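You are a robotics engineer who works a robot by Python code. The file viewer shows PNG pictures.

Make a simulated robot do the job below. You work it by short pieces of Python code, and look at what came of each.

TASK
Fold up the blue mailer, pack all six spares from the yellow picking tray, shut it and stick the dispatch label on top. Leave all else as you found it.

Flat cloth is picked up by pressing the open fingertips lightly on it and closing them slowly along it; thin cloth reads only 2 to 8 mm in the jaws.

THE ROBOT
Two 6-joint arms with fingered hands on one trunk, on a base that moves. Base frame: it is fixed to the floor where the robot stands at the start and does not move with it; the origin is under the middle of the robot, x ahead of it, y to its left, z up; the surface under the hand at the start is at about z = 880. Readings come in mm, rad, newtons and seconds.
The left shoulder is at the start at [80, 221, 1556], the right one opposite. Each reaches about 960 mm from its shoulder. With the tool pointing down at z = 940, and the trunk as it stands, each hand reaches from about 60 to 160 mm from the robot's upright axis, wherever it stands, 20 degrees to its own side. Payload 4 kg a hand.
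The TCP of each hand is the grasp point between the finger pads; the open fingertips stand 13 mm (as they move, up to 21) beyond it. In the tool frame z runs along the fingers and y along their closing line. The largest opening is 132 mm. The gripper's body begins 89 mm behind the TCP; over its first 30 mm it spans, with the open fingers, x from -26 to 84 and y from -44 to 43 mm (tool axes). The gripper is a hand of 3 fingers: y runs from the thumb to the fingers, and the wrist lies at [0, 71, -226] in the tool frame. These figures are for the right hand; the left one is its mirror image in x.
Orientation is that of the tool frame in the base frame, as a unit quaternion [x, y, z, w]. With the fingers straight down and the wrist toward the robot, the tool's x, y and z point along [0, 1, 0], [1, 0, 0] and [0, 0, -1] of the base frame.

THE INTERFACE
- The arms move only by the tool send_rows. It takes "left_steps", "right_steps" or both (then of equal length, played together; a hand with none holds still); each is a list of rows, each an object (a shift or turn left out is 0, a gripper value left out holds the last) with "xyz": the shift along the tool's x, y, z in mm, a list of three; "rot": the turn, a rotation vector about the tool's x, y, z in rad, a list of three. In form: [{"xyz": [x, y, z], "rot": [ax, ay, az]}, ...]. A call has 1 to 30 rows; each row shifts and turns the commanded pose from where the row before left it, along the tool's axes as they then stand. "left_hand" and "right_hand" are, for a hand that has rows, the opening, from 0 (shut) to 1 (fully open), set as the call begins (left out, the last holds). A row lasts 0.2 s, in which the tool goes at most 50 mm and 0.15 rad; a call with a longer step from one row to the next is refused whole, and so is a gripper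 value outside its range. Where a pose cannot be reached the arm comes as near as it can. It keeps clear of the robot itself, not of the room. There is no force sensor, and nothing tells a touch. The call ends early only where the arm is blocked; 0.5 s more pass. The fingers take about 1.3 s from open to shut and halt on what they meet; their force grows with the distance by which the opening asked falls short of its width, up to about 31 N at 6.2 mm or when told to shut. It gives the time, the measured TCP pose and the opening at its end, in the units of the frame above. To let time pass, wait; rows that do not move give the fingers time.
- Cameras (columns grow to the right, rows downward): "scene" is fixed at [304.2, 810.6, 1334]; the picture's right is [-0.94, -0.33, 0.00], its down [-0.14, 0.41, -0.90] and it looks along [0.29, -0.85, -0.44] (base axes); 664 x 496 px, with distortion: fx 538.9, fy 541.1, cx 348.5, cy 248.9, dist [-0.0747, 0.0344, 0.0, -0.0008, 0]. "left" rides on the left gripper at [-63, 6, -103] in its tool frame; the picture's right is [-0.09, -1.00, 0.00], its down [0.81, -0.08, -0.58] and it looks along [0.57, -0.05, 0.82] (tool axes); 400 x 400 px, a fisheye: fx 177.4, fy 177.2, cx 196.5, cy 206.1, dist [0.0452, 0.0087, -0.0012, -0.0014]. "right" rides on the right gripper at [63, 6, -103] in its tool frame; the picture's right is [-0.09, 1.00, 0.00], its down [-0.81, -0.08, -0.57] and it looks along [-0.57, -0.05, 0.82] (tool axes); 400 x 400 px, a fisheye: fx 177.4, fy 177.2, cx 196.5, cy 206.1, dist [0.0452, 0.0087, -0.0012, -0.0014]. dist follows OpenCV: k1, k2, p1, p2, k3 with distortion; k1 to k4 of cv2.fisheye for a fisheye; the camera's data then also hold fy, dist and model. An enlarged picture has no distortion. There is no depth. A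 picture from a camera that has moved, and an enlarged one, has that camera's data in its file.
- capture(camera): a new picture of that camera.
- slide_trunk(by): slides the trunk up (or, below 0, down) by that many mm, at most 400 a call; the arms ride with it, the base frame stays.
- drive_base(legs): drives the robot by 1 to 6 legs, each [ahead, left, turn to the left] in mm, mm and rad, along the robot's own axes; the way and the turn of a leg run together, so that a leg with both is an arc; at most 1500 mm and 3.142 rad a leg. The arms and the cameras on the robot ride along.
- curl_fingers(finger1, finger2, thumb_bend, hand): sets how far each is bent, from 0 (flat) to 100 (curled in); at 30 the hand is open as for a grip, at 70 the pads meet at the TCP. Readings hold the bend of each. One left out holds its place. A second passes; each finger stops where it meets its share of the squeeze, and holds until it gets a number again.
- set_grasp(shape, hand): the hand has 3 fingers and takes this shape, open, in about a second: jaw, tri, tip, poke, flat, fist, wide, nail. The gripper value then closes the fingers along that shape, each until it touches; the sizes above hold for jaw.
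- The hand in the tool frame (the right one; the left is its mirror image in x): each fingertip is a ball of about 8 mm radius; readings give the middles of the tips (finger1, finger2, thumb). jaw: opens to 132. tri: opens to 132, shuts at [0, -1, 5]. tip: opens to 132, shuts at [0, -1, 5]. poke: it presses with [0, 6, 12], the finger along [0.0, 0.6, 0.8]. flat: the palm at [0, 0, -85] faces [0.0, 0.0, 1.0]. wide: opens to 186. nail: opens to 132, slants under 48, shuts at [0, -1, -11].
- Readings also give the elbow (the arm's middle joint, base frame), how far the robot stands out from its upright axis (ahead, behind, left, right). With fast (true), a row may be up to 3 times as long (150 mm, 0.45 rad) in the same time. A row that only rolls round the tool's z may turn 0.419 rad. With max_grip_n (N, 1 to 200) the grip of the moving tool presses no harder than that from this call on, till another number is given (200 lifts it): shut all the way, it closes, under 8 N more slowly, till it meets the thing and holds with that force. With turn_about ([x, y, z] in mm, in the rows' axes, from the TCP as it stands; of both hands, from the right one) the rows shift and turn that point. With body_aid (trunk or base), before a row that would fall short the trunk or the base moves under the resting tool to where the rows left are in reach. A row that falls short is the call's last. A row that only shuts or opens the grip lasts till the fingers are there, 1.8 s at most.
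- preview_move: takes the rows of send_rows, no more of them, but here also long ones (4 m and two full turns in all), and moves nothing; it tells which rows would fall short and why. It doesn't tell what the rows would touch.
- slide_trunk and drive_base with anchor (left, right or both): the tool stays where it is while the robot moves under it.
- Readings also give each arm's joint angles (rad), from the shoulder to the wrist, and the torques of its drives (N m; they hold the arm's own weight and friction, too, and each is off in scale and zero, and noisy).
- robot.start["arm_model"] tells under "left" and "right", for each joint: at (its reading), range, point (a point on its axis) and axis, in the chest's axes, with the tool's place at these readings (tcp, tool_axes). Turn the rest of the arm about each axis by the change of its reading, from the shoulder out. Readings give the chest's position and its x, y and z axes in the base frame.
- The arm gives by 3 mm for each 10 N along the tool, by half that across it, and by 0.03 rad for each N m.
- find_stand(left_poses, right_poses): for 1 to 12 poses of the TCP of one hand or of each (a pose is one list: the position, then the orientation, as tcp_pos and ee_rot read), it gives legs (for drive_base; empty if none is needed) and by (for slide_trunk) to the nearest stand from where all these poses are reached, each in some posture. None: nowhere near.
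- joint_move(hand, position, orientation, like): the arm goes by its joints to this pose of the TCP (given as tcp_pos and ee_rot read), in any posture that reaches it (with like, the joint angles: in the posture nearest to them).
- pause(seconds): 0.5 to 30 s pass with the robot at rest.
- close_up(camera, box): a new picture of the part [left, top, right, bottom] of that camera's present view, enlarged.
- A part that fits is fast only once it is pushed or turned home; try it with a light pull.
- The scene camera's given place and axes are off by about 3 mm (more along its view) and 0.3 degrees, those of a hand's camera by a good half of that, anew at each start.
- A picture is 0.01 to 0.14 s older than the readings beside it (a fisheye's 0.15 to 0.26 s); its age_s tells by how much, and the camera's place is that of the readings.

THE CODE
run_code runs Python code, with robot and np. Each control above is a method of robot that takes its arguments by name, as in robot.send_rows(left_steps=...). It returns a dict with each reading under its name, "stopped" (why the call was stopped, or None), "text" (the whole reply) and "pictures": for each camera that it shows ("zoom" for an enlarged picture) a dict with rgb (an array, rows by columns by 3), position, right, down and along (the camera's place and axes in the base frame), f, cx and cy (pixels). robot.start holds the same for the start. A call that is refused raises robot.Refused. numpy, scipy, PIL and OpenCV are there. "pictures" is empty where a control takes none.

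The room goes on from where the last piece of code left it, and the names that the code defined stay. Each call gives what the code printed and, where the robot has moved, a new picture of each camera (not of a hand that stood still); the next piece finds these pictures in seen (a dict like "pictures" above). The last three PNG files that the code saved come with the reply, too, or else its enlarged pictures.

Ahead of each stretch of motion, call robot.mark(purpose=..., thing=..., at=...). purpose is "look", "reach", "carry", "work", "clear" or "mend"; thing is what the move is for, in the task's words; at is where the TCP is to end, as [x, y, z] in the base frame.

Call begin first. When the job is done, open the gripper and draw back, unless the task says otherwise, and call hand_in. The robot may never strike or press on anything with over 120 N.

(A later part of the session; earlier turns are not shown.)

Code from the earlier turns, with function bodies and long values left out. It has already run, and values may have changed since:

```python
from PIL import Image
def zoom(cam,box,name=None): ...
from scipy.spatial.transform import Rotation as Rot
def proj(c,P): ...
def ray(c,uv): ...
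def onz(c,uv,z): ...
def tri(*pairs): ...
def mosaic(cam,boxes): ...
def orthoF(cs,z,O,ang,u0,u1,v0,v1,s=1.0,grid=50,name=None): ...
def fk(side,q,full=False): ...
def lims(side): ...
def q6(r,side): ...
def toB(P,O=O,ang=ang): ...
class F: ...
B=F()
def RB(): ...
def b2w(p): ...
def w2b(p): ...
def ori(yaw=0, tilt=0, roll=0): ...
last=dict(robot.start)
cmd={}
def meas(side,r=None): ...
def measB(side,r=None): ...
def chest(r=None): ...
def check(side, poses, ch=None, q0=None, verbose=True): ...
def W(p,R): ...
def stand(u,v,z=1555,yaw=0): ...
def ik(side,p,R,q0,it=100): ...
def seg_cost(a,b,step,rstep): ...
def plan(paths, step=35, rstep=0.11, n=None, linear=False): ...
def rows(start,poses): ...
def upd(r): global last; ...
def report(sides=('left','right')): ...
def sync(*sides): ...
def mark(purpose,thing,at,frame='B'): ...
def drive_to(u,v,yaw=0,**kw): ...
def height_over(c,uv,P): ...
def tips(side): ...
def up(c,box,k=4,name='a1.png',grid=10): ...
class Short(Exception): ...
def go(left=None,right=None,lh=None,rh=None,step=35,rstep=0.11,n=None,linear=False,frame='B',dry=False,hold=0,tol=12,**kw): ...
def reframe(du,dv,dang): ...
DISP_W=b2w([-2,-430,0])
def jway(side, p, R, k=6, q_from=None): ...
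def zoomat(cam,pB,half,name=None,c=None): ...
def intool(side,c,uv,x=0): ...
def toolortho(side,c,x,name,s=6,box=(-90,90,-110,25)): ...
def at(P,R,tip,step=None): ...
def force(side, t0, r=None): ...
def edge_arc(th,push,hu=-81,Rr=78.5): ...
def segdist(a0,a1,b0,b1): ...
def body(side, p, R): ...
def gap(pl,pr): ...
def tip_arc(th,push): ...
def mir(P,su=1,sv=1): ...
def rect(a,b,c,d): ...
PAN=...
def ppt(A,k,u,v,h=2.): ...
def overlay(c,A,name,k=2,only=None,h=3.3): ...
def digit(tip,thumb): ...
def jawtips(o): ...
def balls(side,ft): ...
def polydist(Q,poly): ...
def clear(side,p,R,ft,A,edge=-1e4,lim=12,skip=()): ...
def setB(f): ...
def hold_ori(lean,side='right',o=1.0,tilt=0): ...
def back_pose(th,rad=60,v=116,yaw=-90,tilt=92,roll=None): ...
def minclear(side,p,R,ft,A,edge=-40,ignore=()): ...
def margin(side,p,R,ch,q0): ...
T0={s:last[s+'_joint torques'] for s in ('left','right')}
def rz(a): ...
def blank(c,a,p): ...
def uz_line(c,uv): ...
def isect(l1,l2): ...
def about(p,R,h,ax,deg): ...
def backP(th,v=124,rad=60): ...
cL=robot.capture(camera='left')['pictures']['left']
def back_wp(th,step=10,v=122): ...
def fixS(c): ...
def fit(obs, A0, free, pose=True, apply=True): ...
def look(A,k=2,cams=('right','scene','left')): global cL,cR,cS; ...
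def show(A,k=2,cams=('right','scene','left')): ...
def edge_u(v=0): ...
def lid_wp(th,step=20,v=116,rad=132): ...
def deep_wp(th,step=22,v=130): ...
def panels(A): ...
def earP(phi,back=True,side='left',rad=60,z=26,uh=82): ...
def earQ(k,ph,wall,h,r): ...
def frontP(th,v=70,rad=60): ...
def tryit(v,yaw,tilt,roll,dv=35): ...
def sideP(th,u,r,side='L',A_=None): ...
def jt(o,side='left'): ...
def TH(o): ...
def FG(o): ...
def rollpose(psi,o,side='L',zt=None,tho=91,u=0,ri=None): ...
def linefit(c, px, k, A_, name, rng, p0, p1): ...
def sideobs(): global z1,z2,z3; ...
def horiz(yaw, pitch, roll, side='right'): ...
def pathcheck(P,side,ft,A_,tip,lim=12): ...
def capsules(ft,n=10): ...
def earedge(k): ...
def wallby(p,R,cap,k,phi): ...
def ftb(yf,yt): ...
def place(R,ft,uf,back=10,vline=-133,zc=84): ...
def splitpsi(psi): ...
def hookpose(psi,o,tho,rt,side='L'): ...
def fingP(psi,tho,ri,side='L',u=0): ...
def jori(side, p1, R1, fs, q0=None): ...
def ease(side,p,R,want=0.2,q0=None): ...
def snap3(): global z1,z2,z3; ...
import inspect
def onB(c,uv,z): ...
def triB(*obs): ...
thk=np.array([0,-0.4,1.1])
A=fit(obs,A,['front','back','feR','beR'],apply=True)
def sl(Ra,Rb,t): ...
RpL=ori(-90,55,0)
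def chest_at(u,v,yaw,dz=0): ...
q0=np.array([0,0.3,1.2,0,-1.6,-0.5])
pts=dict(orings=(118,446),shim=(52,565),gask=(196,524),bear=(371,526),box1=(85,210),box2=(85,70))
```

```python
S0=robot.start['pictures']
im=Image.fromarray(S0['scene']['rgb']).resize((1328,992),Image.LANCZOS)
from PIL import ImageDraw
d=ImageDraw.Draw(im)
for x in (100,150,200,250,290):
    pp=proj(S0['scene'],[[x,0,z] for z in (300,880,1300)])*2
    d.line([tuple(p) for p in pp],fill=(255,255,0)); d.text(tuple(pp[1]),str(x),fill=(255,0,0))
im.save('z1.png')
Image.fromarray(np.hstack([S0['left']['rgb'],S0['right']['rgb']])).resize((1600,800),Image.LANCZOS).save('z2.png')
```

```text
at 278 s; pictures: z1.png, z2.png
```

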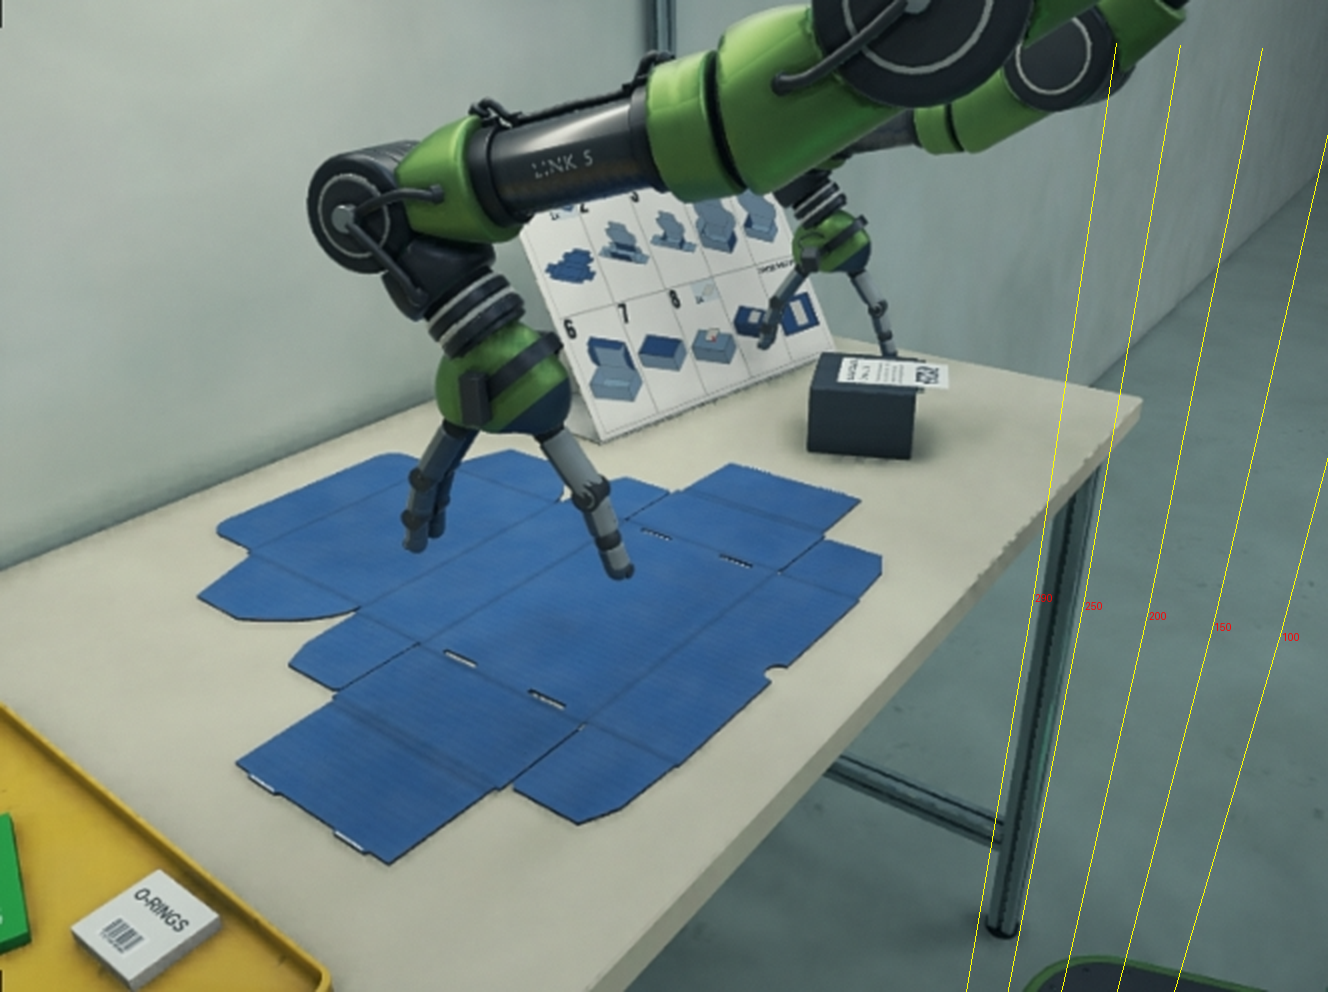

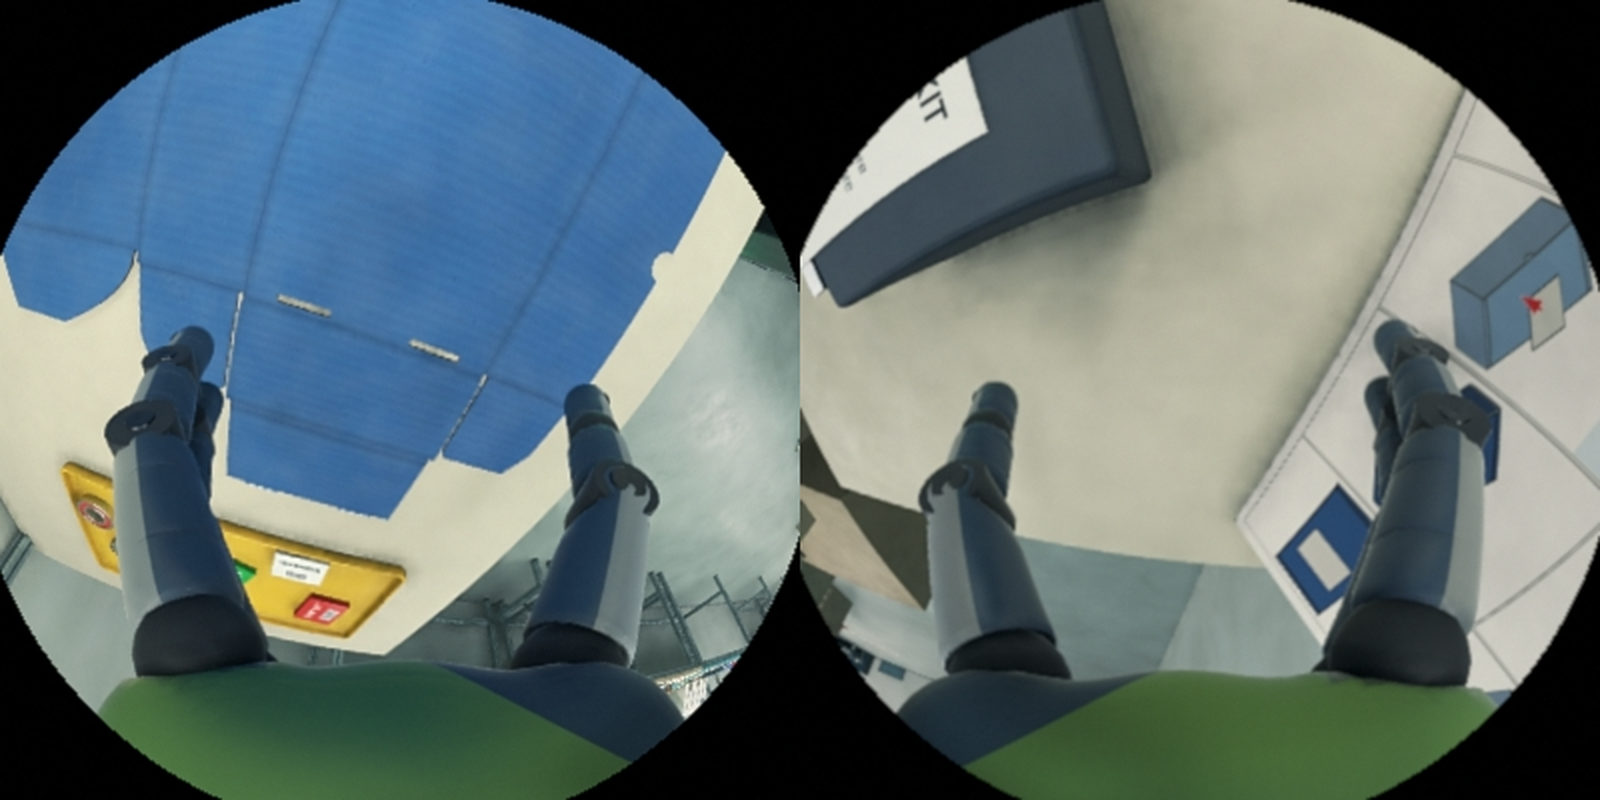

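```python
for st in ((-290,170,5,0),(-260,190,5,0),(-260,190,0,0),(-280,190,0,-60)):
    ch=chest_at(*st);print(st)
    pts=dict(orings=(118,446),shim=(52,565),gask=(196,524),bear=(371,526),far=(371,640),box1=(st[0]+470,st[1]+70),box2=(st[0]+470,st[1]-70))
    for n,p in pts.items():
        print('  ',n,[ [round(float(margin('left',(*p,12),ori(y,t,0),ch,q0+[0,0,0,0,0,np.radians(y)])[0]),2) for t in (0,15)] for y in (-150,-120,-90,-45,0,45,90)])
```

```text
(-290, 170, 5, 0)
   orings [[0.49, 0.3], [0.8, 0.73], [0.45, 0.52], [0.04, 0.21], [-0.16, 0.04], [-0.06, 0.13], [0.29, 0.4]]
   shim [[-0.15, -0.15], [0.68, 0.44], [0.7, 0.68], [0.21, 0.35], [-0.11, 0.1], [-0.16, 0.05], [0.07, 0.25]]
   gask [[0.24, 0.14], [0.92, 0.71], [0.6, 0.63], [0.19, 0.31], [-0.01, 0.12], [0.02, 0.15], [0.29, 0.39]]
   bear [[0.28, -1.0], [-1.0, -1.0], [-1.0, -1.0], [-1.0, -1.0], [-1.0, -1.0], [-1.0, -1.0], [-1.0, -1.0]]
   far [[-1.0, -1.0], [-1.0, -1.0], [-1.0, -1.0], [-1.0, -1.0], [-1.0, -1.0], [-1.0, -1.0], [-1.0, -1.0]]
   box1 [[0.85, 0.77], [0.52, 0.57], [0.24, 0.36], [-0.0, 0.13], [-0.01, 0.12], [0.22, 0.33], [0.64, 0.65]]
   box2 [[0.73, 0.67], [0.47, 0.55], [0.26, 0.36], [-1.0, 0.2], [0.02, 0.27], [0.45, 0.52], [0.79, 0.68]]
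(-260, 190, 5, 0)
   orings [[0.58, 0.36], [0.76, 0.71], [0.41, 0.5], [0.0, 0.19], [-0.18, 0.04], [-0.06, 0.14], [0.3, 0.42]]
   shim [[-0.14, -0.14], [0.73, 0.46], [0.69, 0.68], [0.19, 0.35], [-0.12, 0.1], [-0.17, 0.06], [0.06, 0.25]]
   gask [[0.29, 0.16], [0.89, 0.73], [0.56, 0.59], [0.14, 0.27], [-0.08, 0.08], [-0.03, 0.12], [0.26, 0.37]]
   bear [[0.45, 0.03], [0.37, -0.08], [-1.0, -1.0], [-1.0, -1.0], [-1.0, -1.0], [-1.0, -1.0], [-1.0, -1.0]]
   far [[0.17, -1.0], [0.13, -1.0], [-1.0, -1.0], [-1.0, -1.0], [-1.0, -1.0], [-1.0, -1.0], [-1.0, -1.0]]
   box1 [[0.85, 0.77], [0.52, 0.57], [0.24, 0.36], [-0.0, 0.13], [-0.01, 0.12], [0.22, 0.33], [0.64, 0.65]]
   box2 [[0.73, 0.67], [0.47, 0.55], [0.26, 0.36], [-1.0, 0.2], [0.02, 0.27], [0.45, 0.52], [0.79, 0.68]]
(-260, 190, 0, 0)
   orings [[0.56, 0.33], [0.77, 0.72], [0.42, 0.51], [0.0, 0.2], [-0.18, 0.04], [-0.08, 0.13], [0.28, 0.41]]
   shim [[-0.24, -0.2], [0.67, 0.4], [0.73, 0.71], [0.22, 0.38], [-0.11, 0.11], [-0.18, 0.06], [0.04, 0.24]]
   gask [[0.25, 0.13], [0.91, 0.7], [0.57, 0.59], [0.13, 0.27], [-0.1, 0.07], [-0.06, 0.11], [0.23, 0.35]]
   bear [[0.41, 0.28], [0.51, 0.27], [0.21, 0.22], [-1.0, 0.11], [-1.0, 0.01], [-1.0, 0.05], [-1.0, 0.16]]
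   far [[0.11, -1.0], [0.33, -1.0], [-1.0, -1.0], [-1.0, -1.0], [-1.0, -1.0], [-1.0, -1.0], [-1.0, -1.0]]
   box1 [[0.83, 0.76], [0.5, 0.55], [0.22, 0.34], [-0.04, 0.11], [-0.05, 0.1], [0.19, 0.32], [0.63, 0.64]]
   box2 [[0.72, 0.72], [0.43, 0.51], [0.23, 0.32], [0.13, 0.16], [0.16, 0.23], [0.41, 0.5], [0.86, 0.78]]
(-280, 190, 0, -60)
   orings [[0.47, 0.3], [0.63, 0.55], [0.28, 0.35], [-0.15, 0.03], [-0.35, -0.13], [-0.23, -0.04], [0.15, 0.25]]
   shim [[-0.17, -0.16], [0.55, 0.4], [0.57, 0.53], [0.06, 0.2], [-0.28, -0.07], [-0.35, -0.12], [-0.09, 0.08]]
   gask [[0.21, 0.13], [0.76, 0.62], [0.43, 0.43], [-0.01, 0.11], [-0.26, -0.09], [-0.21, -0.05], [0.11, 0.21]]
   bear [[0.34, 0.25], [0.67, 0.47], [0.44, 0.43], [-1.0, 0.36], [-1.0, 0.21], [-1.0, 0.26], [0.14, 0.4]]
   far [[0.09, 0.05], [0.53, 0.13], [0.25, 0.05], [-1.0, -1.0], [-1.0, -1.0], [-1.0, -1.0], [-1.0, -1.0]]
   box1 [[0.69, 0.59], [0.36, 0.39], [0.07, 0.17], [-0.23, -0.07], [-0.24, -0.08], [0.04, 0.15], [0.49, 0.47]]
   box2 [[0.57, 0.55], [0.28, 0.34], [0.03, 0.14], [-0.14, -0.03], [-0.06, 0.05], [0.26, 0.32], [0.71, 0.63]]
at 278 s; pictures: none, as the robot has not moved
```

```python
wl=[at((-54,-100,104),RpL,thk,15),((-52,-10,140),ori(-95,38,0)),((-60,160,175),ori(-105,18,0)),((-100,300,185),ori(-115,4,0))]
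wr=[((0,-121,38),ori(90,18,0)),((0,-121,40),ori(90,18,0)),((0,-121,40),ori(90,18,0)),((0,-121,40),ori(90,18,0))]
P=go(left=wl,right=wr,dry=True,step=45)
pathcheck(P,'left',last['left_fingertips'],A,np.zeros(3))
```

```text
left margin 0.04 (joint 4, row 7) err 0.000 maxstep 0.15 end [-0.04, -0.16, 2.18, -0.55, -1.68, -2.21]
right margin 0.33 (joint 4, row 4) err 0.000 maxstep 0.01 end [-0.12, 0.05, 1.55, -0.38, -1.67, -1.4]
rows 12 every row is in reach
left fingertips at the last pose, as now bent (base frame): [[450.0, 469.0, 1061.0], [467.0, 452.0, 1062.0], [460.0, 462.0, 1067.0]]
right fingertips at the last pose, as now bent (base frame): [[401.0, 55.0, 923.0], [423.0, 47.0, 923.0], [405.0, 31.0, 919.0]]
0 [ -54. -106.   92.] f12-sR:4 f22-sR:5 f12-iR:5 f22-iR:6 f12-oR:8 f12-feR:9 6
1 [-54. -99. 106.]  8
2 [-53. -77. 119.]  16
3 [-52. -40. 131.]  33
4 [-52.  -2. 142.]  51
5 [-51.  39. 153.]  77
6 [-52.  84. 163.]  111
7 [-55. 129. 171.]  149
8 [-63. 172. 176.]  184
9 [-73. 215. 180.]  211
10 [-85. 257. 184.]  240
11 [-100.  300.  185.]  269
at 278 s; pictures: scene
```

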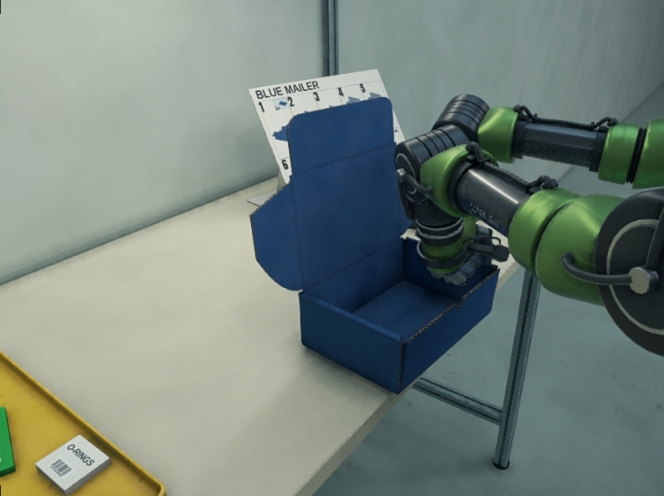

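```python
wl=[at((-54,-100,104),RpL,thk,15),((-52,-10,132),ori(-100,40,0)),((-65,160,155),ori(-118,22,0)),((-110,295,170),ori(-120,6,0))]
mark('clear','blue mailer, both sides locked; left hand on its way to the picking tray',wl[-1][0])
r=go(left=wl,right=wr,step=45)
look(A)
```

```text
left margin 0.15 (joint 4, row 6) err 0.000 maxstep 0.16 end [-0.02, -0.2, 2.18, -0.49, -1.62, -2.26]
right margin 0.33 (joint 4, row 4) err 0.000 maxstep 0.01 end [-0.12, 0.05, 1.55, -0.38, -1.67, -1.4]
rows 12
  left B [-110.2  294.5  170.7] err [-0.2 -0.5  0.7] rot [0.  0.1 0.1] grip 0.2 bend [73.0, 73.0, 73.0] t 281.4
  right B [  -0.9 -120.5   41.5] err [-0.9  0.5  1.5] rot [-0.4  0.1 -0.1] grip 13.9 bend [67.0, 67.0, 69.0] t 281.4
at 282 s; pictures: scene, left, a1.png, a2.png, a3.png
```

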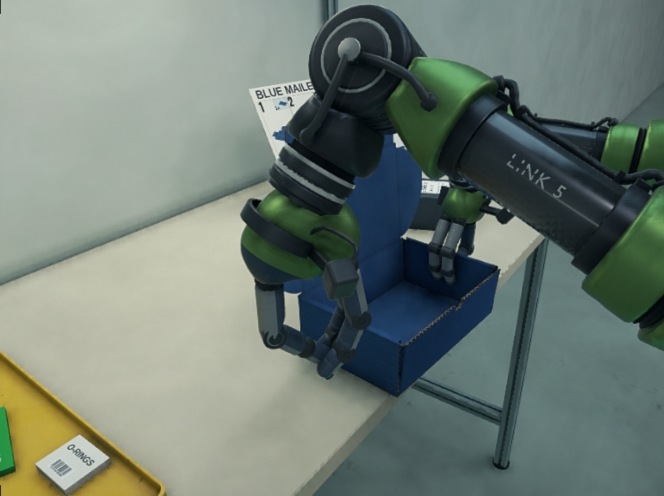

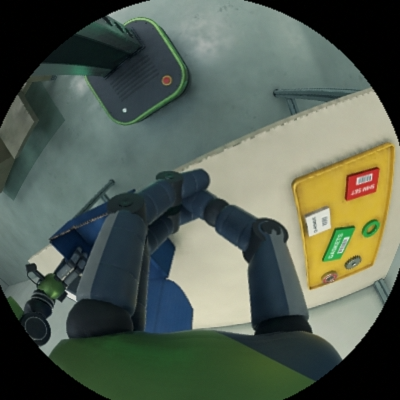

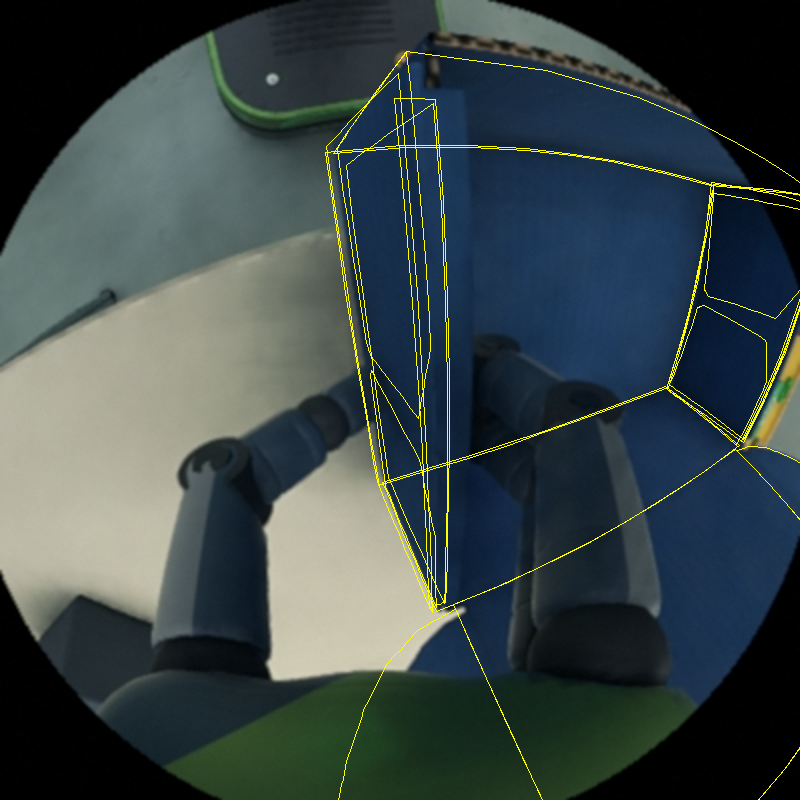

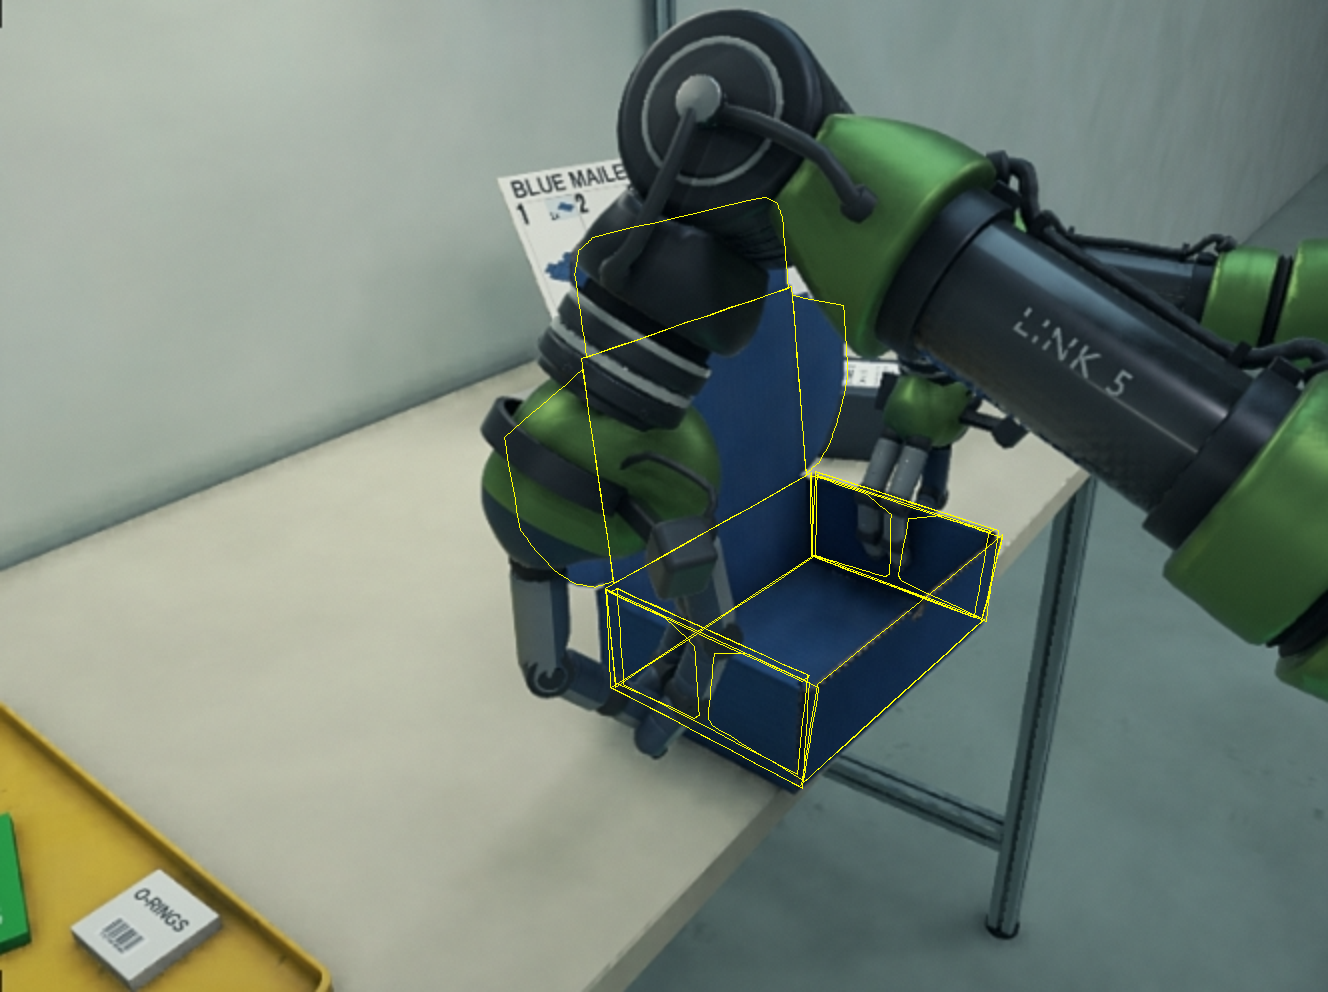

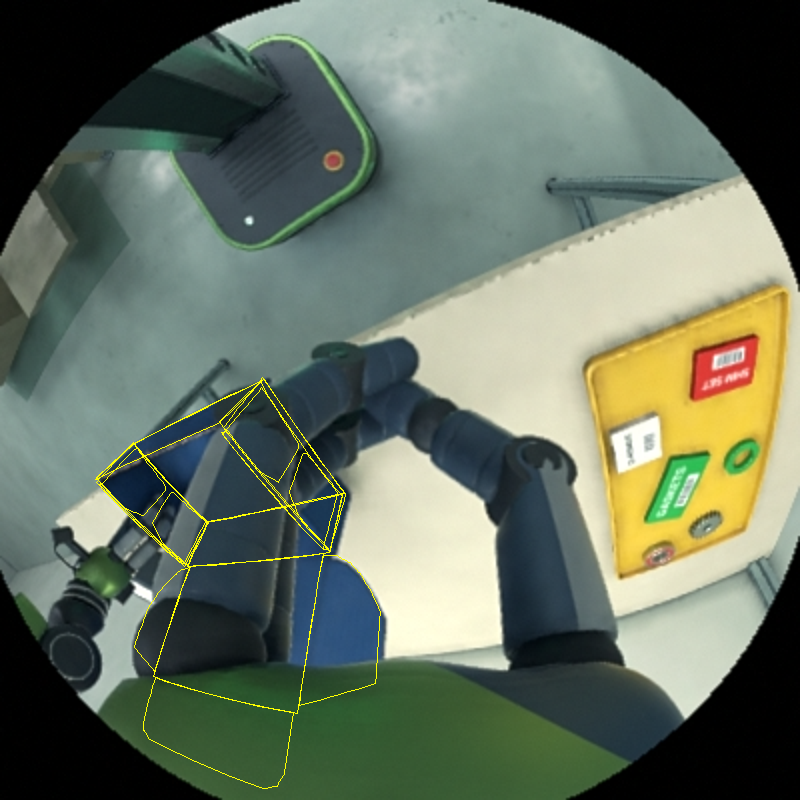

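```python
tA=zoom('left',[280,135,400,300],'z1.png'); cL0=cL
def inRobot(p):
    x,y,h=last['robot x, y, heading'];d=np.array(p)[:2]-[x,y];return np.array([[np.cos(h),np.sin(h)],[-np.sin(h),np.cos(h)]])@d
for z in (200,260,320):
    print(z,'base corners',[inRobot(onz(cL,np.array([p])/2,z)[0]) for p in ((318,208),(352,105),(210,222))],'column foot',[inRobot(onz(cL,np.array([p])/2,z)[0]) for p in ((283,97),(212,152))])
for n,p,z in (('shim',(724,367),20),('orings',(637,442),18),('gask',(677,486),18),('ring',(741,457),10),('gear',(705,524),12),('bear',(658,555),12),('t1',(586,362),15),('t2',(787,287),15),('t3',(747,532),15),('t4',(620,577),15),('leg',(551,186),-880),('edge',(560,250),0)):
    print(n,onB(cL,np.array([p])/2,z)[0])
```

```text
200 base corners [array([224.2,  22. ]), array([ 40.8, 233.1]), array([  69.7, -271.5])] column foot [array([-82. ,  98.9]), array([ -87.9, -146.8])]
260 base corners [array([231.7,  39.1]), array([ 59.9, 236.9]), array([  86.9, -236. ])] column foot [array([-55.2, 111.2]), array([ -60.7, -119.1])]
320 base corners [array([239.2,  56.2]), array([ 78.9, 240.7]), array([ 104.2, -200.4])] column foot [array([-28.4, 123.4]), array([-33.6, -91.4])]
shim [ 49.9 541.3  20. ]
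orings [106.6 444.   18. ]
gask [199.4 498.3  18. ]
ring [202.1 597.4  10. ]
gear [321.  563.2  12. ]
bear [363.7 491.7  12. ]
t1 [  1.3 402.3  15. ]
t2 [ -7.8 625.5  15. ]
t3 [393.8 658.   15. ]
t4 [392.  430.5  15. ]
leg [ -69.6  681.6 -880. ]
edge [-90.9 405.6   0. ]
at 284 s; pictures: z1.png
```

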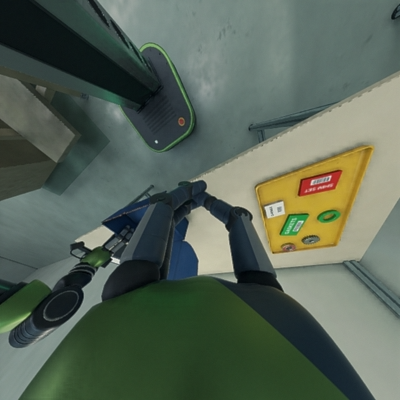

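```python
pr0=meas('right'); off_box=(pr0[1].T@(B.O-pr0[0]))
c0={s:(chest()[1].T@(cmd[s][0]-chest()[0]),chest()[1].T@cmd[s][1]) for s in cmd}
h0=last['robot x, y, heading'][2]; m0={s:meas(s) for s in cmd}
mark('carry','blue mailer, fully onto the table beside the picking tray',(224,64,40))
r=drive_to(-255,205,2)
print(r['text'][:400])
print(measB('right'),measB('left')[0])
```

```text
robot at [-257.7  199.2] 2.0400426149973723 None
time: 286.3
left_tcp_pos: [733.7, 543.0, 1049.9]
left_ee_rot: [0.893, -0.447, -0.026, 0.046]
left_grip_width: 0.2
left_shape: jaw
left_bend: [73.0, 73.0, 72.0]
left_fingertips: [[-12.6, 1.0, 4.6], [12.5, 1.9, 4.0], [0.1, 2.0, 0.2]]
left_joint angles: [-0.023, -0.216, 0.0, 2.199, -0.49, -1.623, -2.265]
left_joint torques: [-2.27, 5.52, -2.48, 8.19, -0.08, 0.2, 0.29]
left_elbow: [385.4, 625.2, 1179.
(array([216.9,  48.5,  40.7]), array([[-1. ,  0. ,  0. ],
       [ 0. ,  1. ,  0.3],
       [ 0. ,  0.3, -1. ]])) [124.8 467.9 169.9]
at 286 s; pictures: scene, right, left
```

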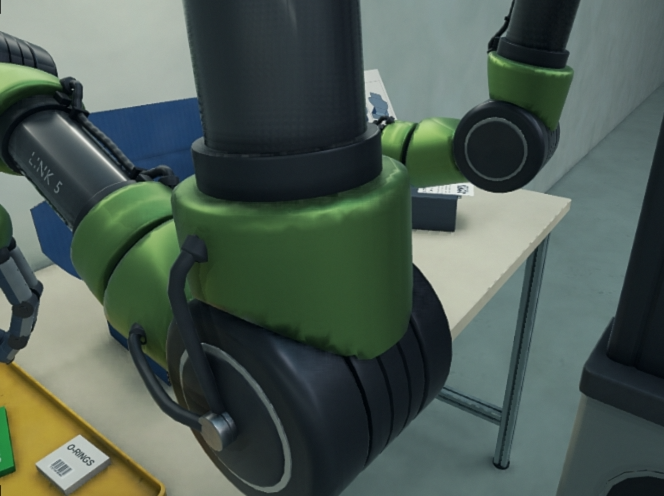

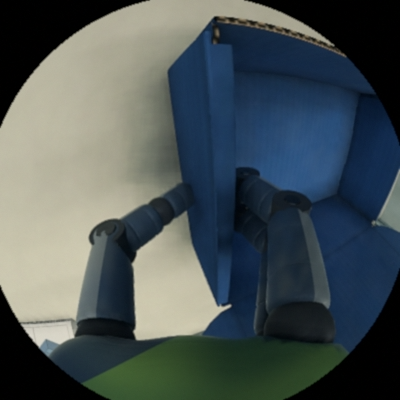

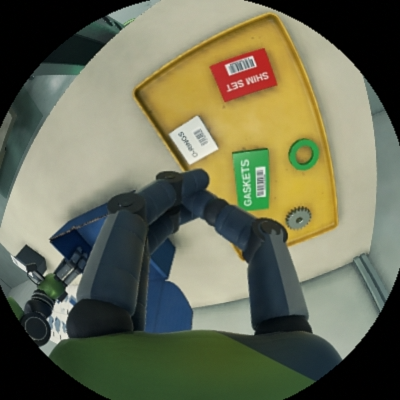

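```python
sync()
pr=meas('right'); O=pr[0]+pr[1]@off_box; B.O=np.array([O[0],O[1],880.]); B.ang+=last['robot x, y, heading'][2]-h0
reframe(-2,5,0)
print(B.O,np.degrees(B.ang),measB('right')[0],measB('left')[0],w2b([*last['robot x, y, heading'][:2],0]))
cL1=robot.capture(camera='left')['pictures']['left']
t1=zoom('left',[160,40,290,170],'z1.png')
t2=zoom('left',[220,125,335,240],'z2.png')
t3=zoom('right',[190,5,390,205],'z3.png')
```

```text
[719.4 234.1 880. ] -22.838410578246258 [   0.5 -125.5   40.7] [-106.7  290.3  169.9] [-479.3    8.  -880. ]
at 289 s; pictures: z1.png, z2.png, z3.png
```

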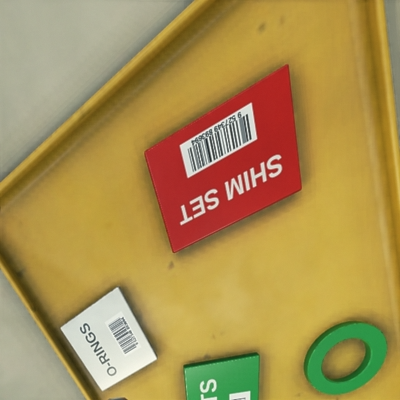

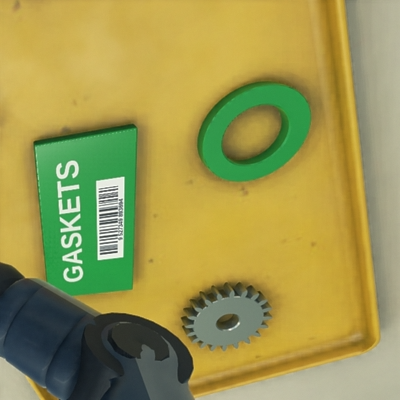

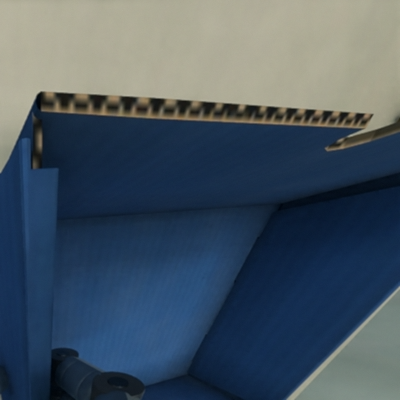

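```python
Image.fromarray(cL0['rgb'][135:300,280:400]).resize((720,990),Image.BICUBIC).save('z1.png')
t4=zoom('left',[165,108,225,168],'z2.png')
t5=zoom('left',[205,35,285,115],'z3.png')
```

```text
at 291 s; pictures: z1.png, z2.png, z3.png
```

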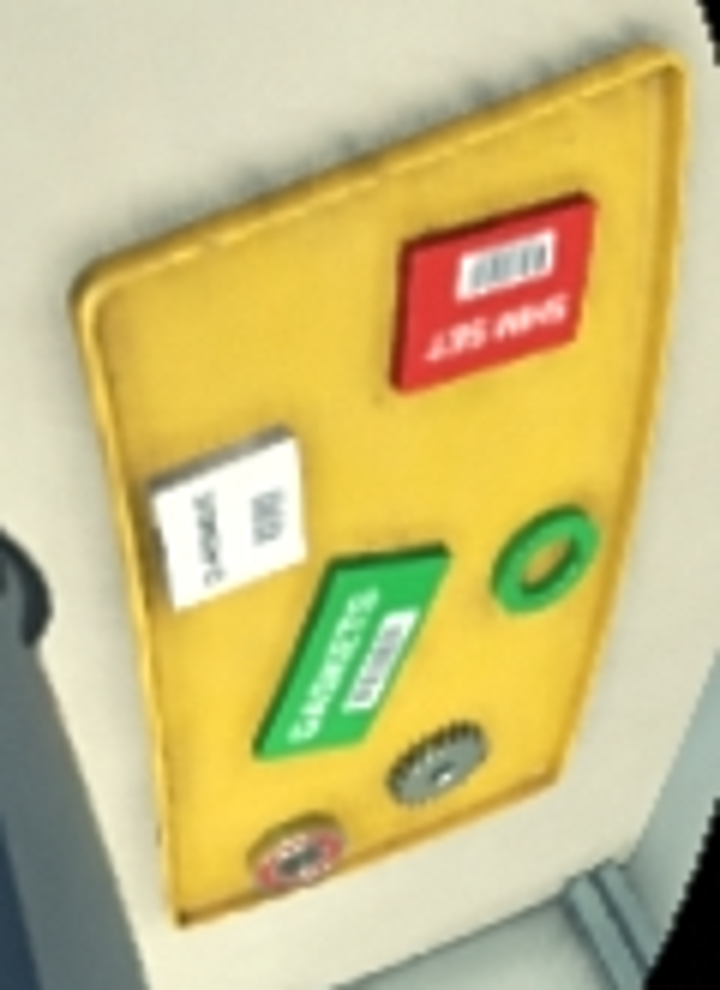

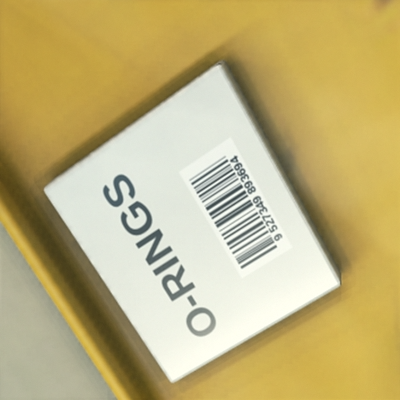

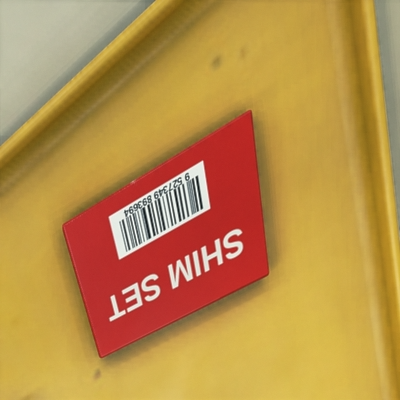

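```python
def p0(x,y): return (280+(x+.5)/6-.5,135+(y+.5)/6-.5)
M=dict(
 or1=((152,497),t4,(44,190)),or2=((295,442),t4,(218,63)),or3=((305,562),t4,(340,283)),or4=((172,610),t4,(171,382)),
 sh1=((413,245),t5,(62,224)),sh2=((595,205),t5,(250,110)),sh3=((577,340),t5,(268,274)),sh4=((402,393),t5,(101,357)),
 ga1=((337,567),t2,(35,145)),ga2=((450,553),t2,(137,128)),ga3=((360,745),t2,(132,289)),ga4=((257,758),t2,(47,298)),
 ring=((548,564),t2,(255,135)),gear=((441,772),t2,(229,323)),tr3=((555,783),t2,(374,350)))
X={}
for k,(a,c,b) in M.items():
    X[k],res=triB((cL0,p0(*a)),(c,b));print(k,X[k],res)
cS0=S0['scene']
for k,a,b in (('or1',(219,917),(44,190)),('or2',(135,967),(218,63)),('or3',(72,927),(340,283)),('or4',(159,870),(171,382))):
    print(k,triB((cS0,((a[0]+.5)/2-.5,(a[1]+.5)/2-.5)),(t4,b)))
for z in (10,15,20): print('bearing',z,onB(cL0,[p0(299,862)],z))
print('tray',[triB((cL0,p0(*a)),(cL1,b)) for a,b in (((78,280),(133,93)),((682,55),(276,12)))])
```

```text
or1 [-138.3  239.4   11.2] [0.8, 0.8]
or2 [-145.7  290.7   13.7] [0.9, 0.9]
or3 [-88.9 298.5  14.1] [1.0, 1.0]
or4 [-81.2 246.7  10.9] [0.9, 0.9]
sh1 [-203.1  334.5    9.5] [0.1, 0.1]
sh2 [-200.   410.3   12.6] [1.2, 1.2]
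sh3 [-147.4  410.4   11.9] [0.3, 0.3]
sh4 [-148.9  333.6   10.9] [0.2, 0.2]
ga1 [-72.6 316.    8. ] [0.0, 0.0]
ga2 [-59.4 370.1   7.9] [0.5, 0.5]
ga3 [ 47.7 344.6   9.7] [1.2, 1.2]
ga4 [ 33.4 290.2  10. ] [0.5, 0.5]
ring [-31.2 426.4   8.3] [0.6, 0.6]
gear [100.4 400.4   8.3] [0.4, 0.4]
tr3 [154.6 486.3  10.6] [0.4, 0.4]
or1 (array([-138.6,  238.8,    8.7]), [0.4, 0.4])
or2 (array([-146.6,  288.5,   16.5]), [3.3, 3.3])
or3 (array([-88.4, 297.3,   9.3]), [1.5, 1.5])
or4 (array([-81. , 246.1,   8.4]), [0.6, 0.6])
bearing 10 [[140.9 326.4  10. ]]
bearing 15 [[130.9 322.9  15. ]]
bearing 20 [[120.9 319.4  20. ]]
tray [(array([-222.2,  221. ,    7.7]), [1.1, 1.1]), (array([-244.1,  446.7,   13.3]), [1.9, 1.9])]
at 291 s; pictures: none, as the robot has not moved
```

```python
im=Image.fromarray(S0['scene']['rgb'][396:496,0:170]).resize((1360,800),Image.BICUBIC);im.save('z1.png')
for k in ('or2','or3','ga2','ga1'):
    print(k,[(z,((proj(fixS(cS0),[b2w([*X[k][:2],z])])[0]-[0,396]+.5)*8).round()) for z in (0,5,10,15)])
I1=orthoF([cL1,t1,t2,t4,t5],b2w((0,0,10))[2],B.O,B.ang,-270,200,190,520,s=2,name='z2.png')
I2=orthoF([cL0],b2w((0,0,10))[2],B.O,B.ang,-270,200,190,520,s=2,name='z3.png')
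```

```text
or2 [(0, array([526., 817.])), (5, array([517., 790.])), (10, array([507., 762.])), (15, array([497., 734.]))]
or3 [(0, array([289., 606.])), (5, array([279., 579.])), (10, array([269., 552.])), (15, array([259., 524.]))]
ga2 [(0, array([-386.,  809.])), (5, array([-400.,  782.])), (10, array([-413.,  754.])), (15, array([-426.,  726.]))]
ga1 [(0, array([106., 616.])), (5, array([ 95., 589.])), (10, array([ 84., 561.])), (15, array([ 73., 534.]))]
at 291 s; pictures: z1.png, z2.png, z3.png
```

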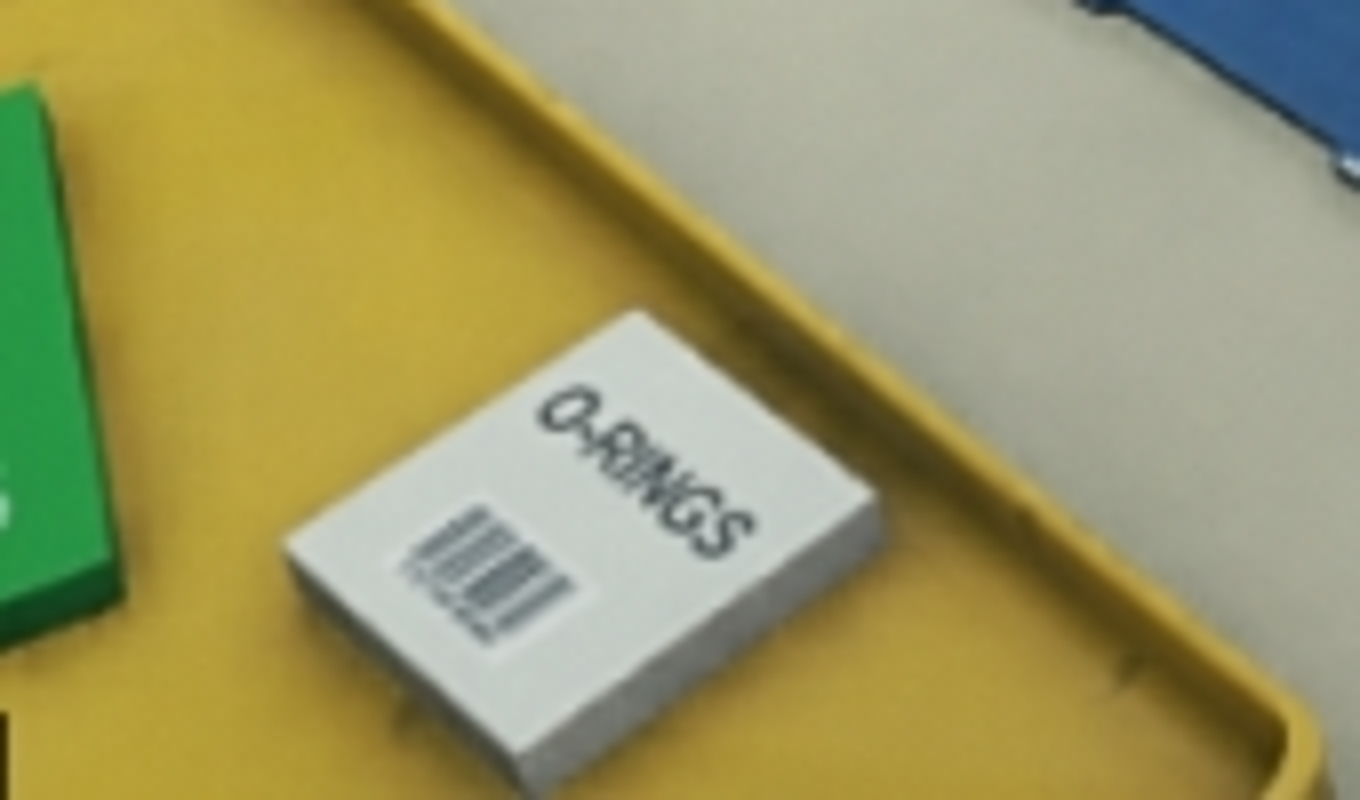

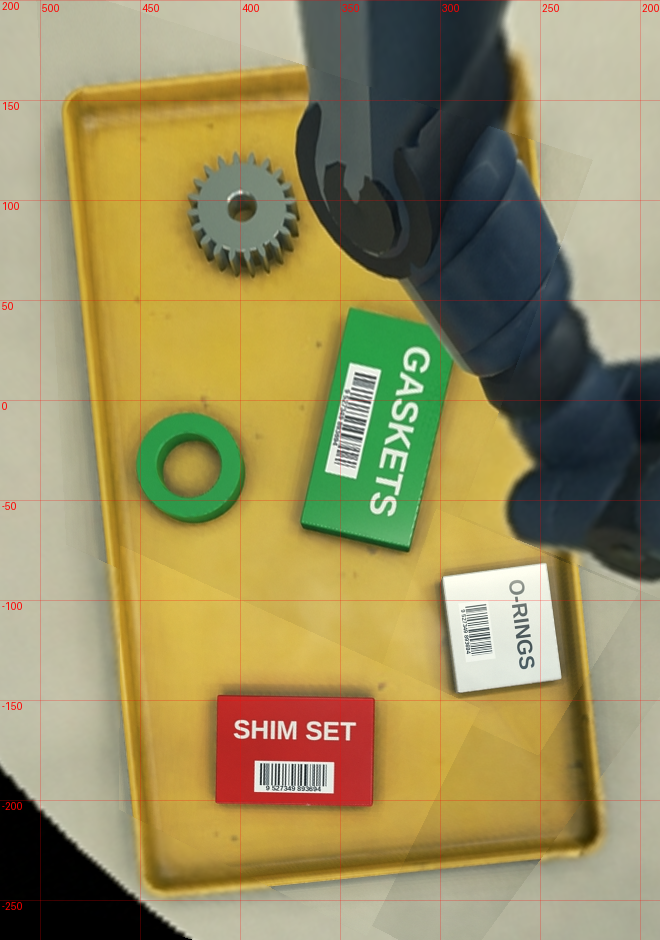

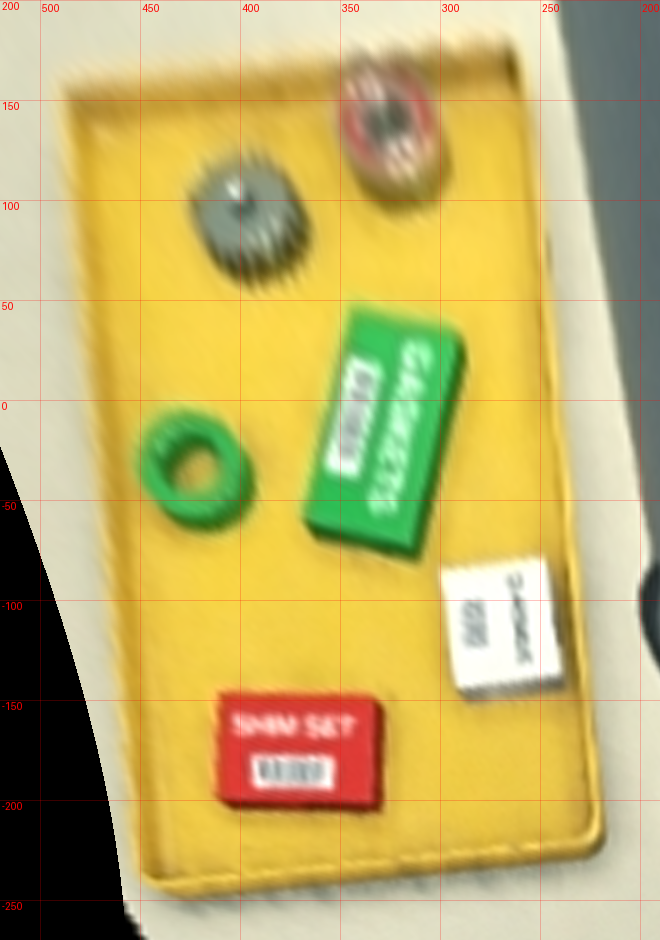

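```python
ITEM={k:b2w(v) for k,v in dict(orings=(-113.8,268.8,0),shim=(-175,372,0),gask=(-13,330,0),ring=(-33,425,0),gear=(97,399,0),bear=(130,323,0)).items()}
YAW0=np.degrees(B.ang)
t6=zoom('left',[35,190,125,280],'z1.png')
obs=[(t3,1,(39,93),'front',-160,-123,0),(t3,1,(278,206),'base',-79.5,116.5),(t3,1,(187,375),'base',79.5,116.5),(t3,1,(58,169),'iR',-77,-213,0),(t3,1,(373,114),'front',-160,-17,0)]
A2=fit(obs,A,['front'],apply=False)
look(A,cams=('right','left'))
```

```text
pose [-1.4 -0.6 -0.9] {'back': 86.1, 'lid': -4.0, 'beL': 90, 'wL': 0.6, 'front': 86.5, 'feL': 90, 'oL': 90, 'sL': 90, 'iL': 90, 'feR': 90, 'beR': 90, 'oR': 90, 'sR': 90, 'iR': 90} res [1.5 8.  8.7 2.9 5.1]
at 293 s; pictures: z1.png, a1.png, a2.png
```

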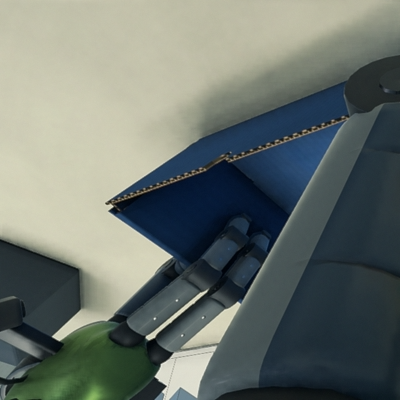

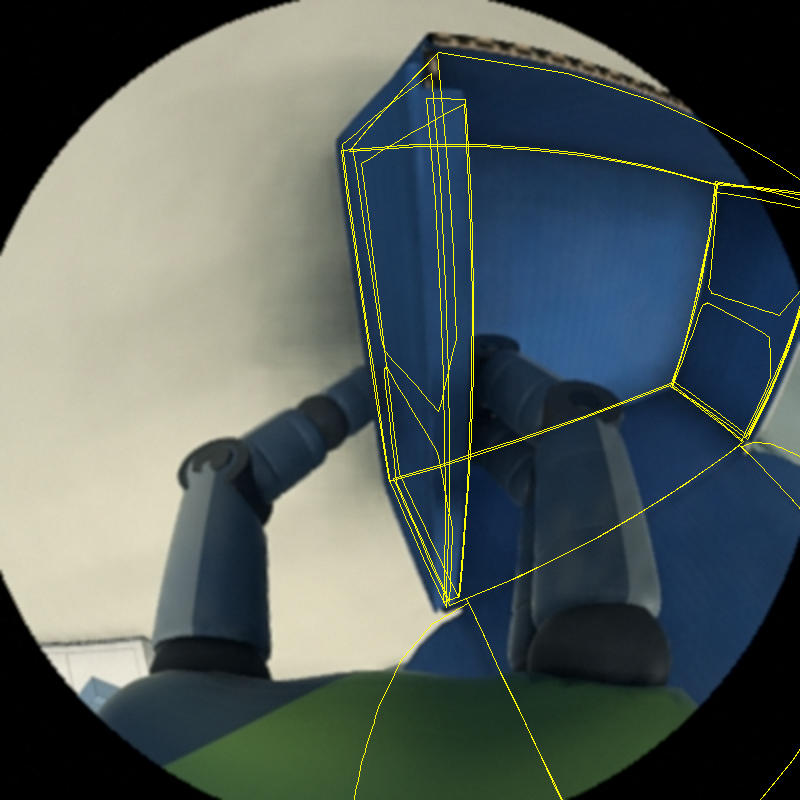

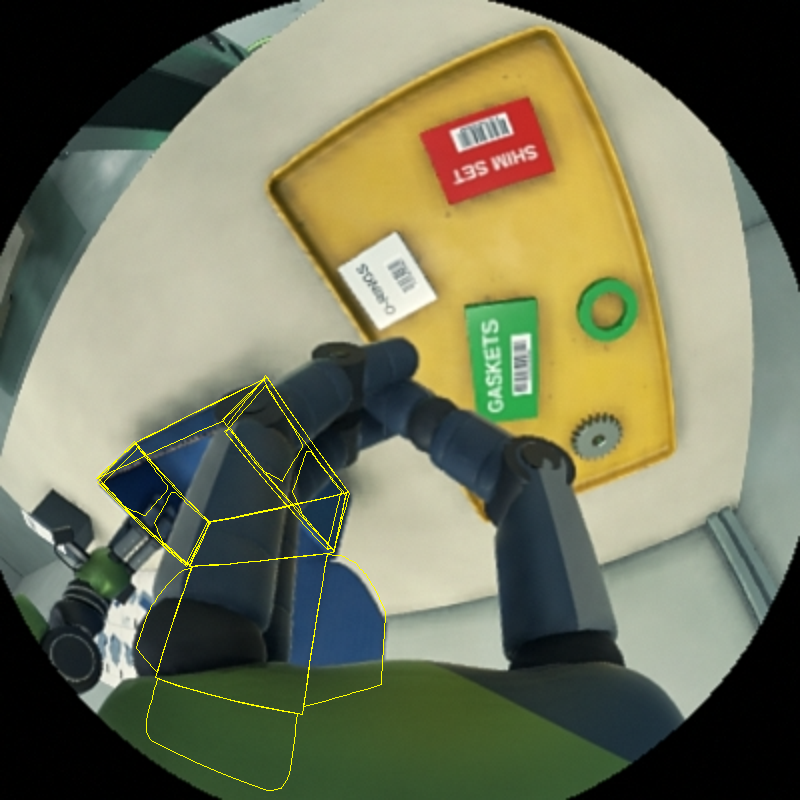

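```python
reframe(-1.5,-1,0)
h=lambda x,y:((x+.5)/2-.5,(y+.5)/2-.5)
b1=onB(fixS(cS0),[h(601,442),h(838,350)],0); print('board foot',b1)
# top corners: in the plane that leans back from the foot line
d=b1[1]-b1[0];d/=np.linalg.norm(d);nrm=np.array([-d[1],d[0],0])
for nm,px,b in (('top left',h(499,179),b1[0]),('top right',h(755,139),b1[1])):
    c=fixS(cS0);o=w2b(c['position']);D=RB().T@ray(c,np.array(px))[0];t=((b-o)@d)/(D@d);print(nm,o+t*D)
print('foot plate',onB(fixS(cS0),[h(496,402)],0),'disp',w2b([*DISP_W[:2],880]))
print(PAN['wR'][0],PAN['flap'][0],PAN['lid'][0])
ch=chest();qL=q6(last,'left')
for n,yw in (('orings',-172.5),('gask',-103.5),('shim',-89),('bear',-105),('gear',-120),('ring',-150)):
    p=w2b(ITEM[n]);print(n,p,[round(float(margin('left',(p[0],p[1],z),ori(yw,0,0),ch,qL)[0]),2) for z in (14,60,115)])
for p,yw in (((3,70),-172),((8,-42),-95),((8,-32),-95),((3,70),-150),((8,-36),-120)):
    print(p,yw,[round(float(margin('left',(p[0],p[1],z),ori(yw,0,0),ch,qL)[0]),2) for z in (14,60,115)])
```

```text
board foot [[ 198.3 -358.5    0. ]
 [ 192.9 -793.8    0. ]]
top left [ 344.7 -360.3  262.4]
top right [ 346.7 -795.8  261.4]
foot plate [[ 380.5 -359.2    0. ]] disp [  -8.2 -555.2    0. ]
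[(162, -115), (165, -133), (175, -150), (190, -164), (208, -176), (227, -186), (287, -186), (310, -115)] [(317, 110), (370, 110), (383, 104), (389, 90), (389, -90), (383, -104), (370, -110), (317, -110)] [(160, -115), (317, -115), (317, 115), (160, 115)]
orings [-112.3  269.8    0. ] [-0.1, -0.1, -0.11]
gask [-11.5 331.    0. ] [0.68, 0.58, 0.45]
shim [-173.5  373.     0. ] [0.66, 0.56, 0.43]
bear [131.5 324.    0. ] [0.48, 0.69, 0.56]
gear [ 98.5 400.    0. ] [0.72, 0.84, 0.75]
ring [-31.5 426.    0. ] [-0.03, -0.04, -0.05]
(3, 70) -172 [0.64, 0.57, 0.5]
(8, -42) -95 [0.31, 0.16, 0.01]
(8, -32) -95 [0.3, 0.15, 0.01]
(3, 70) -150 [0.84, 0.72, 0.59]
(8, -36) -120 [0.48, 0.36, 0.23]
at 293 s; pictures: none, as the robot has not moved
```

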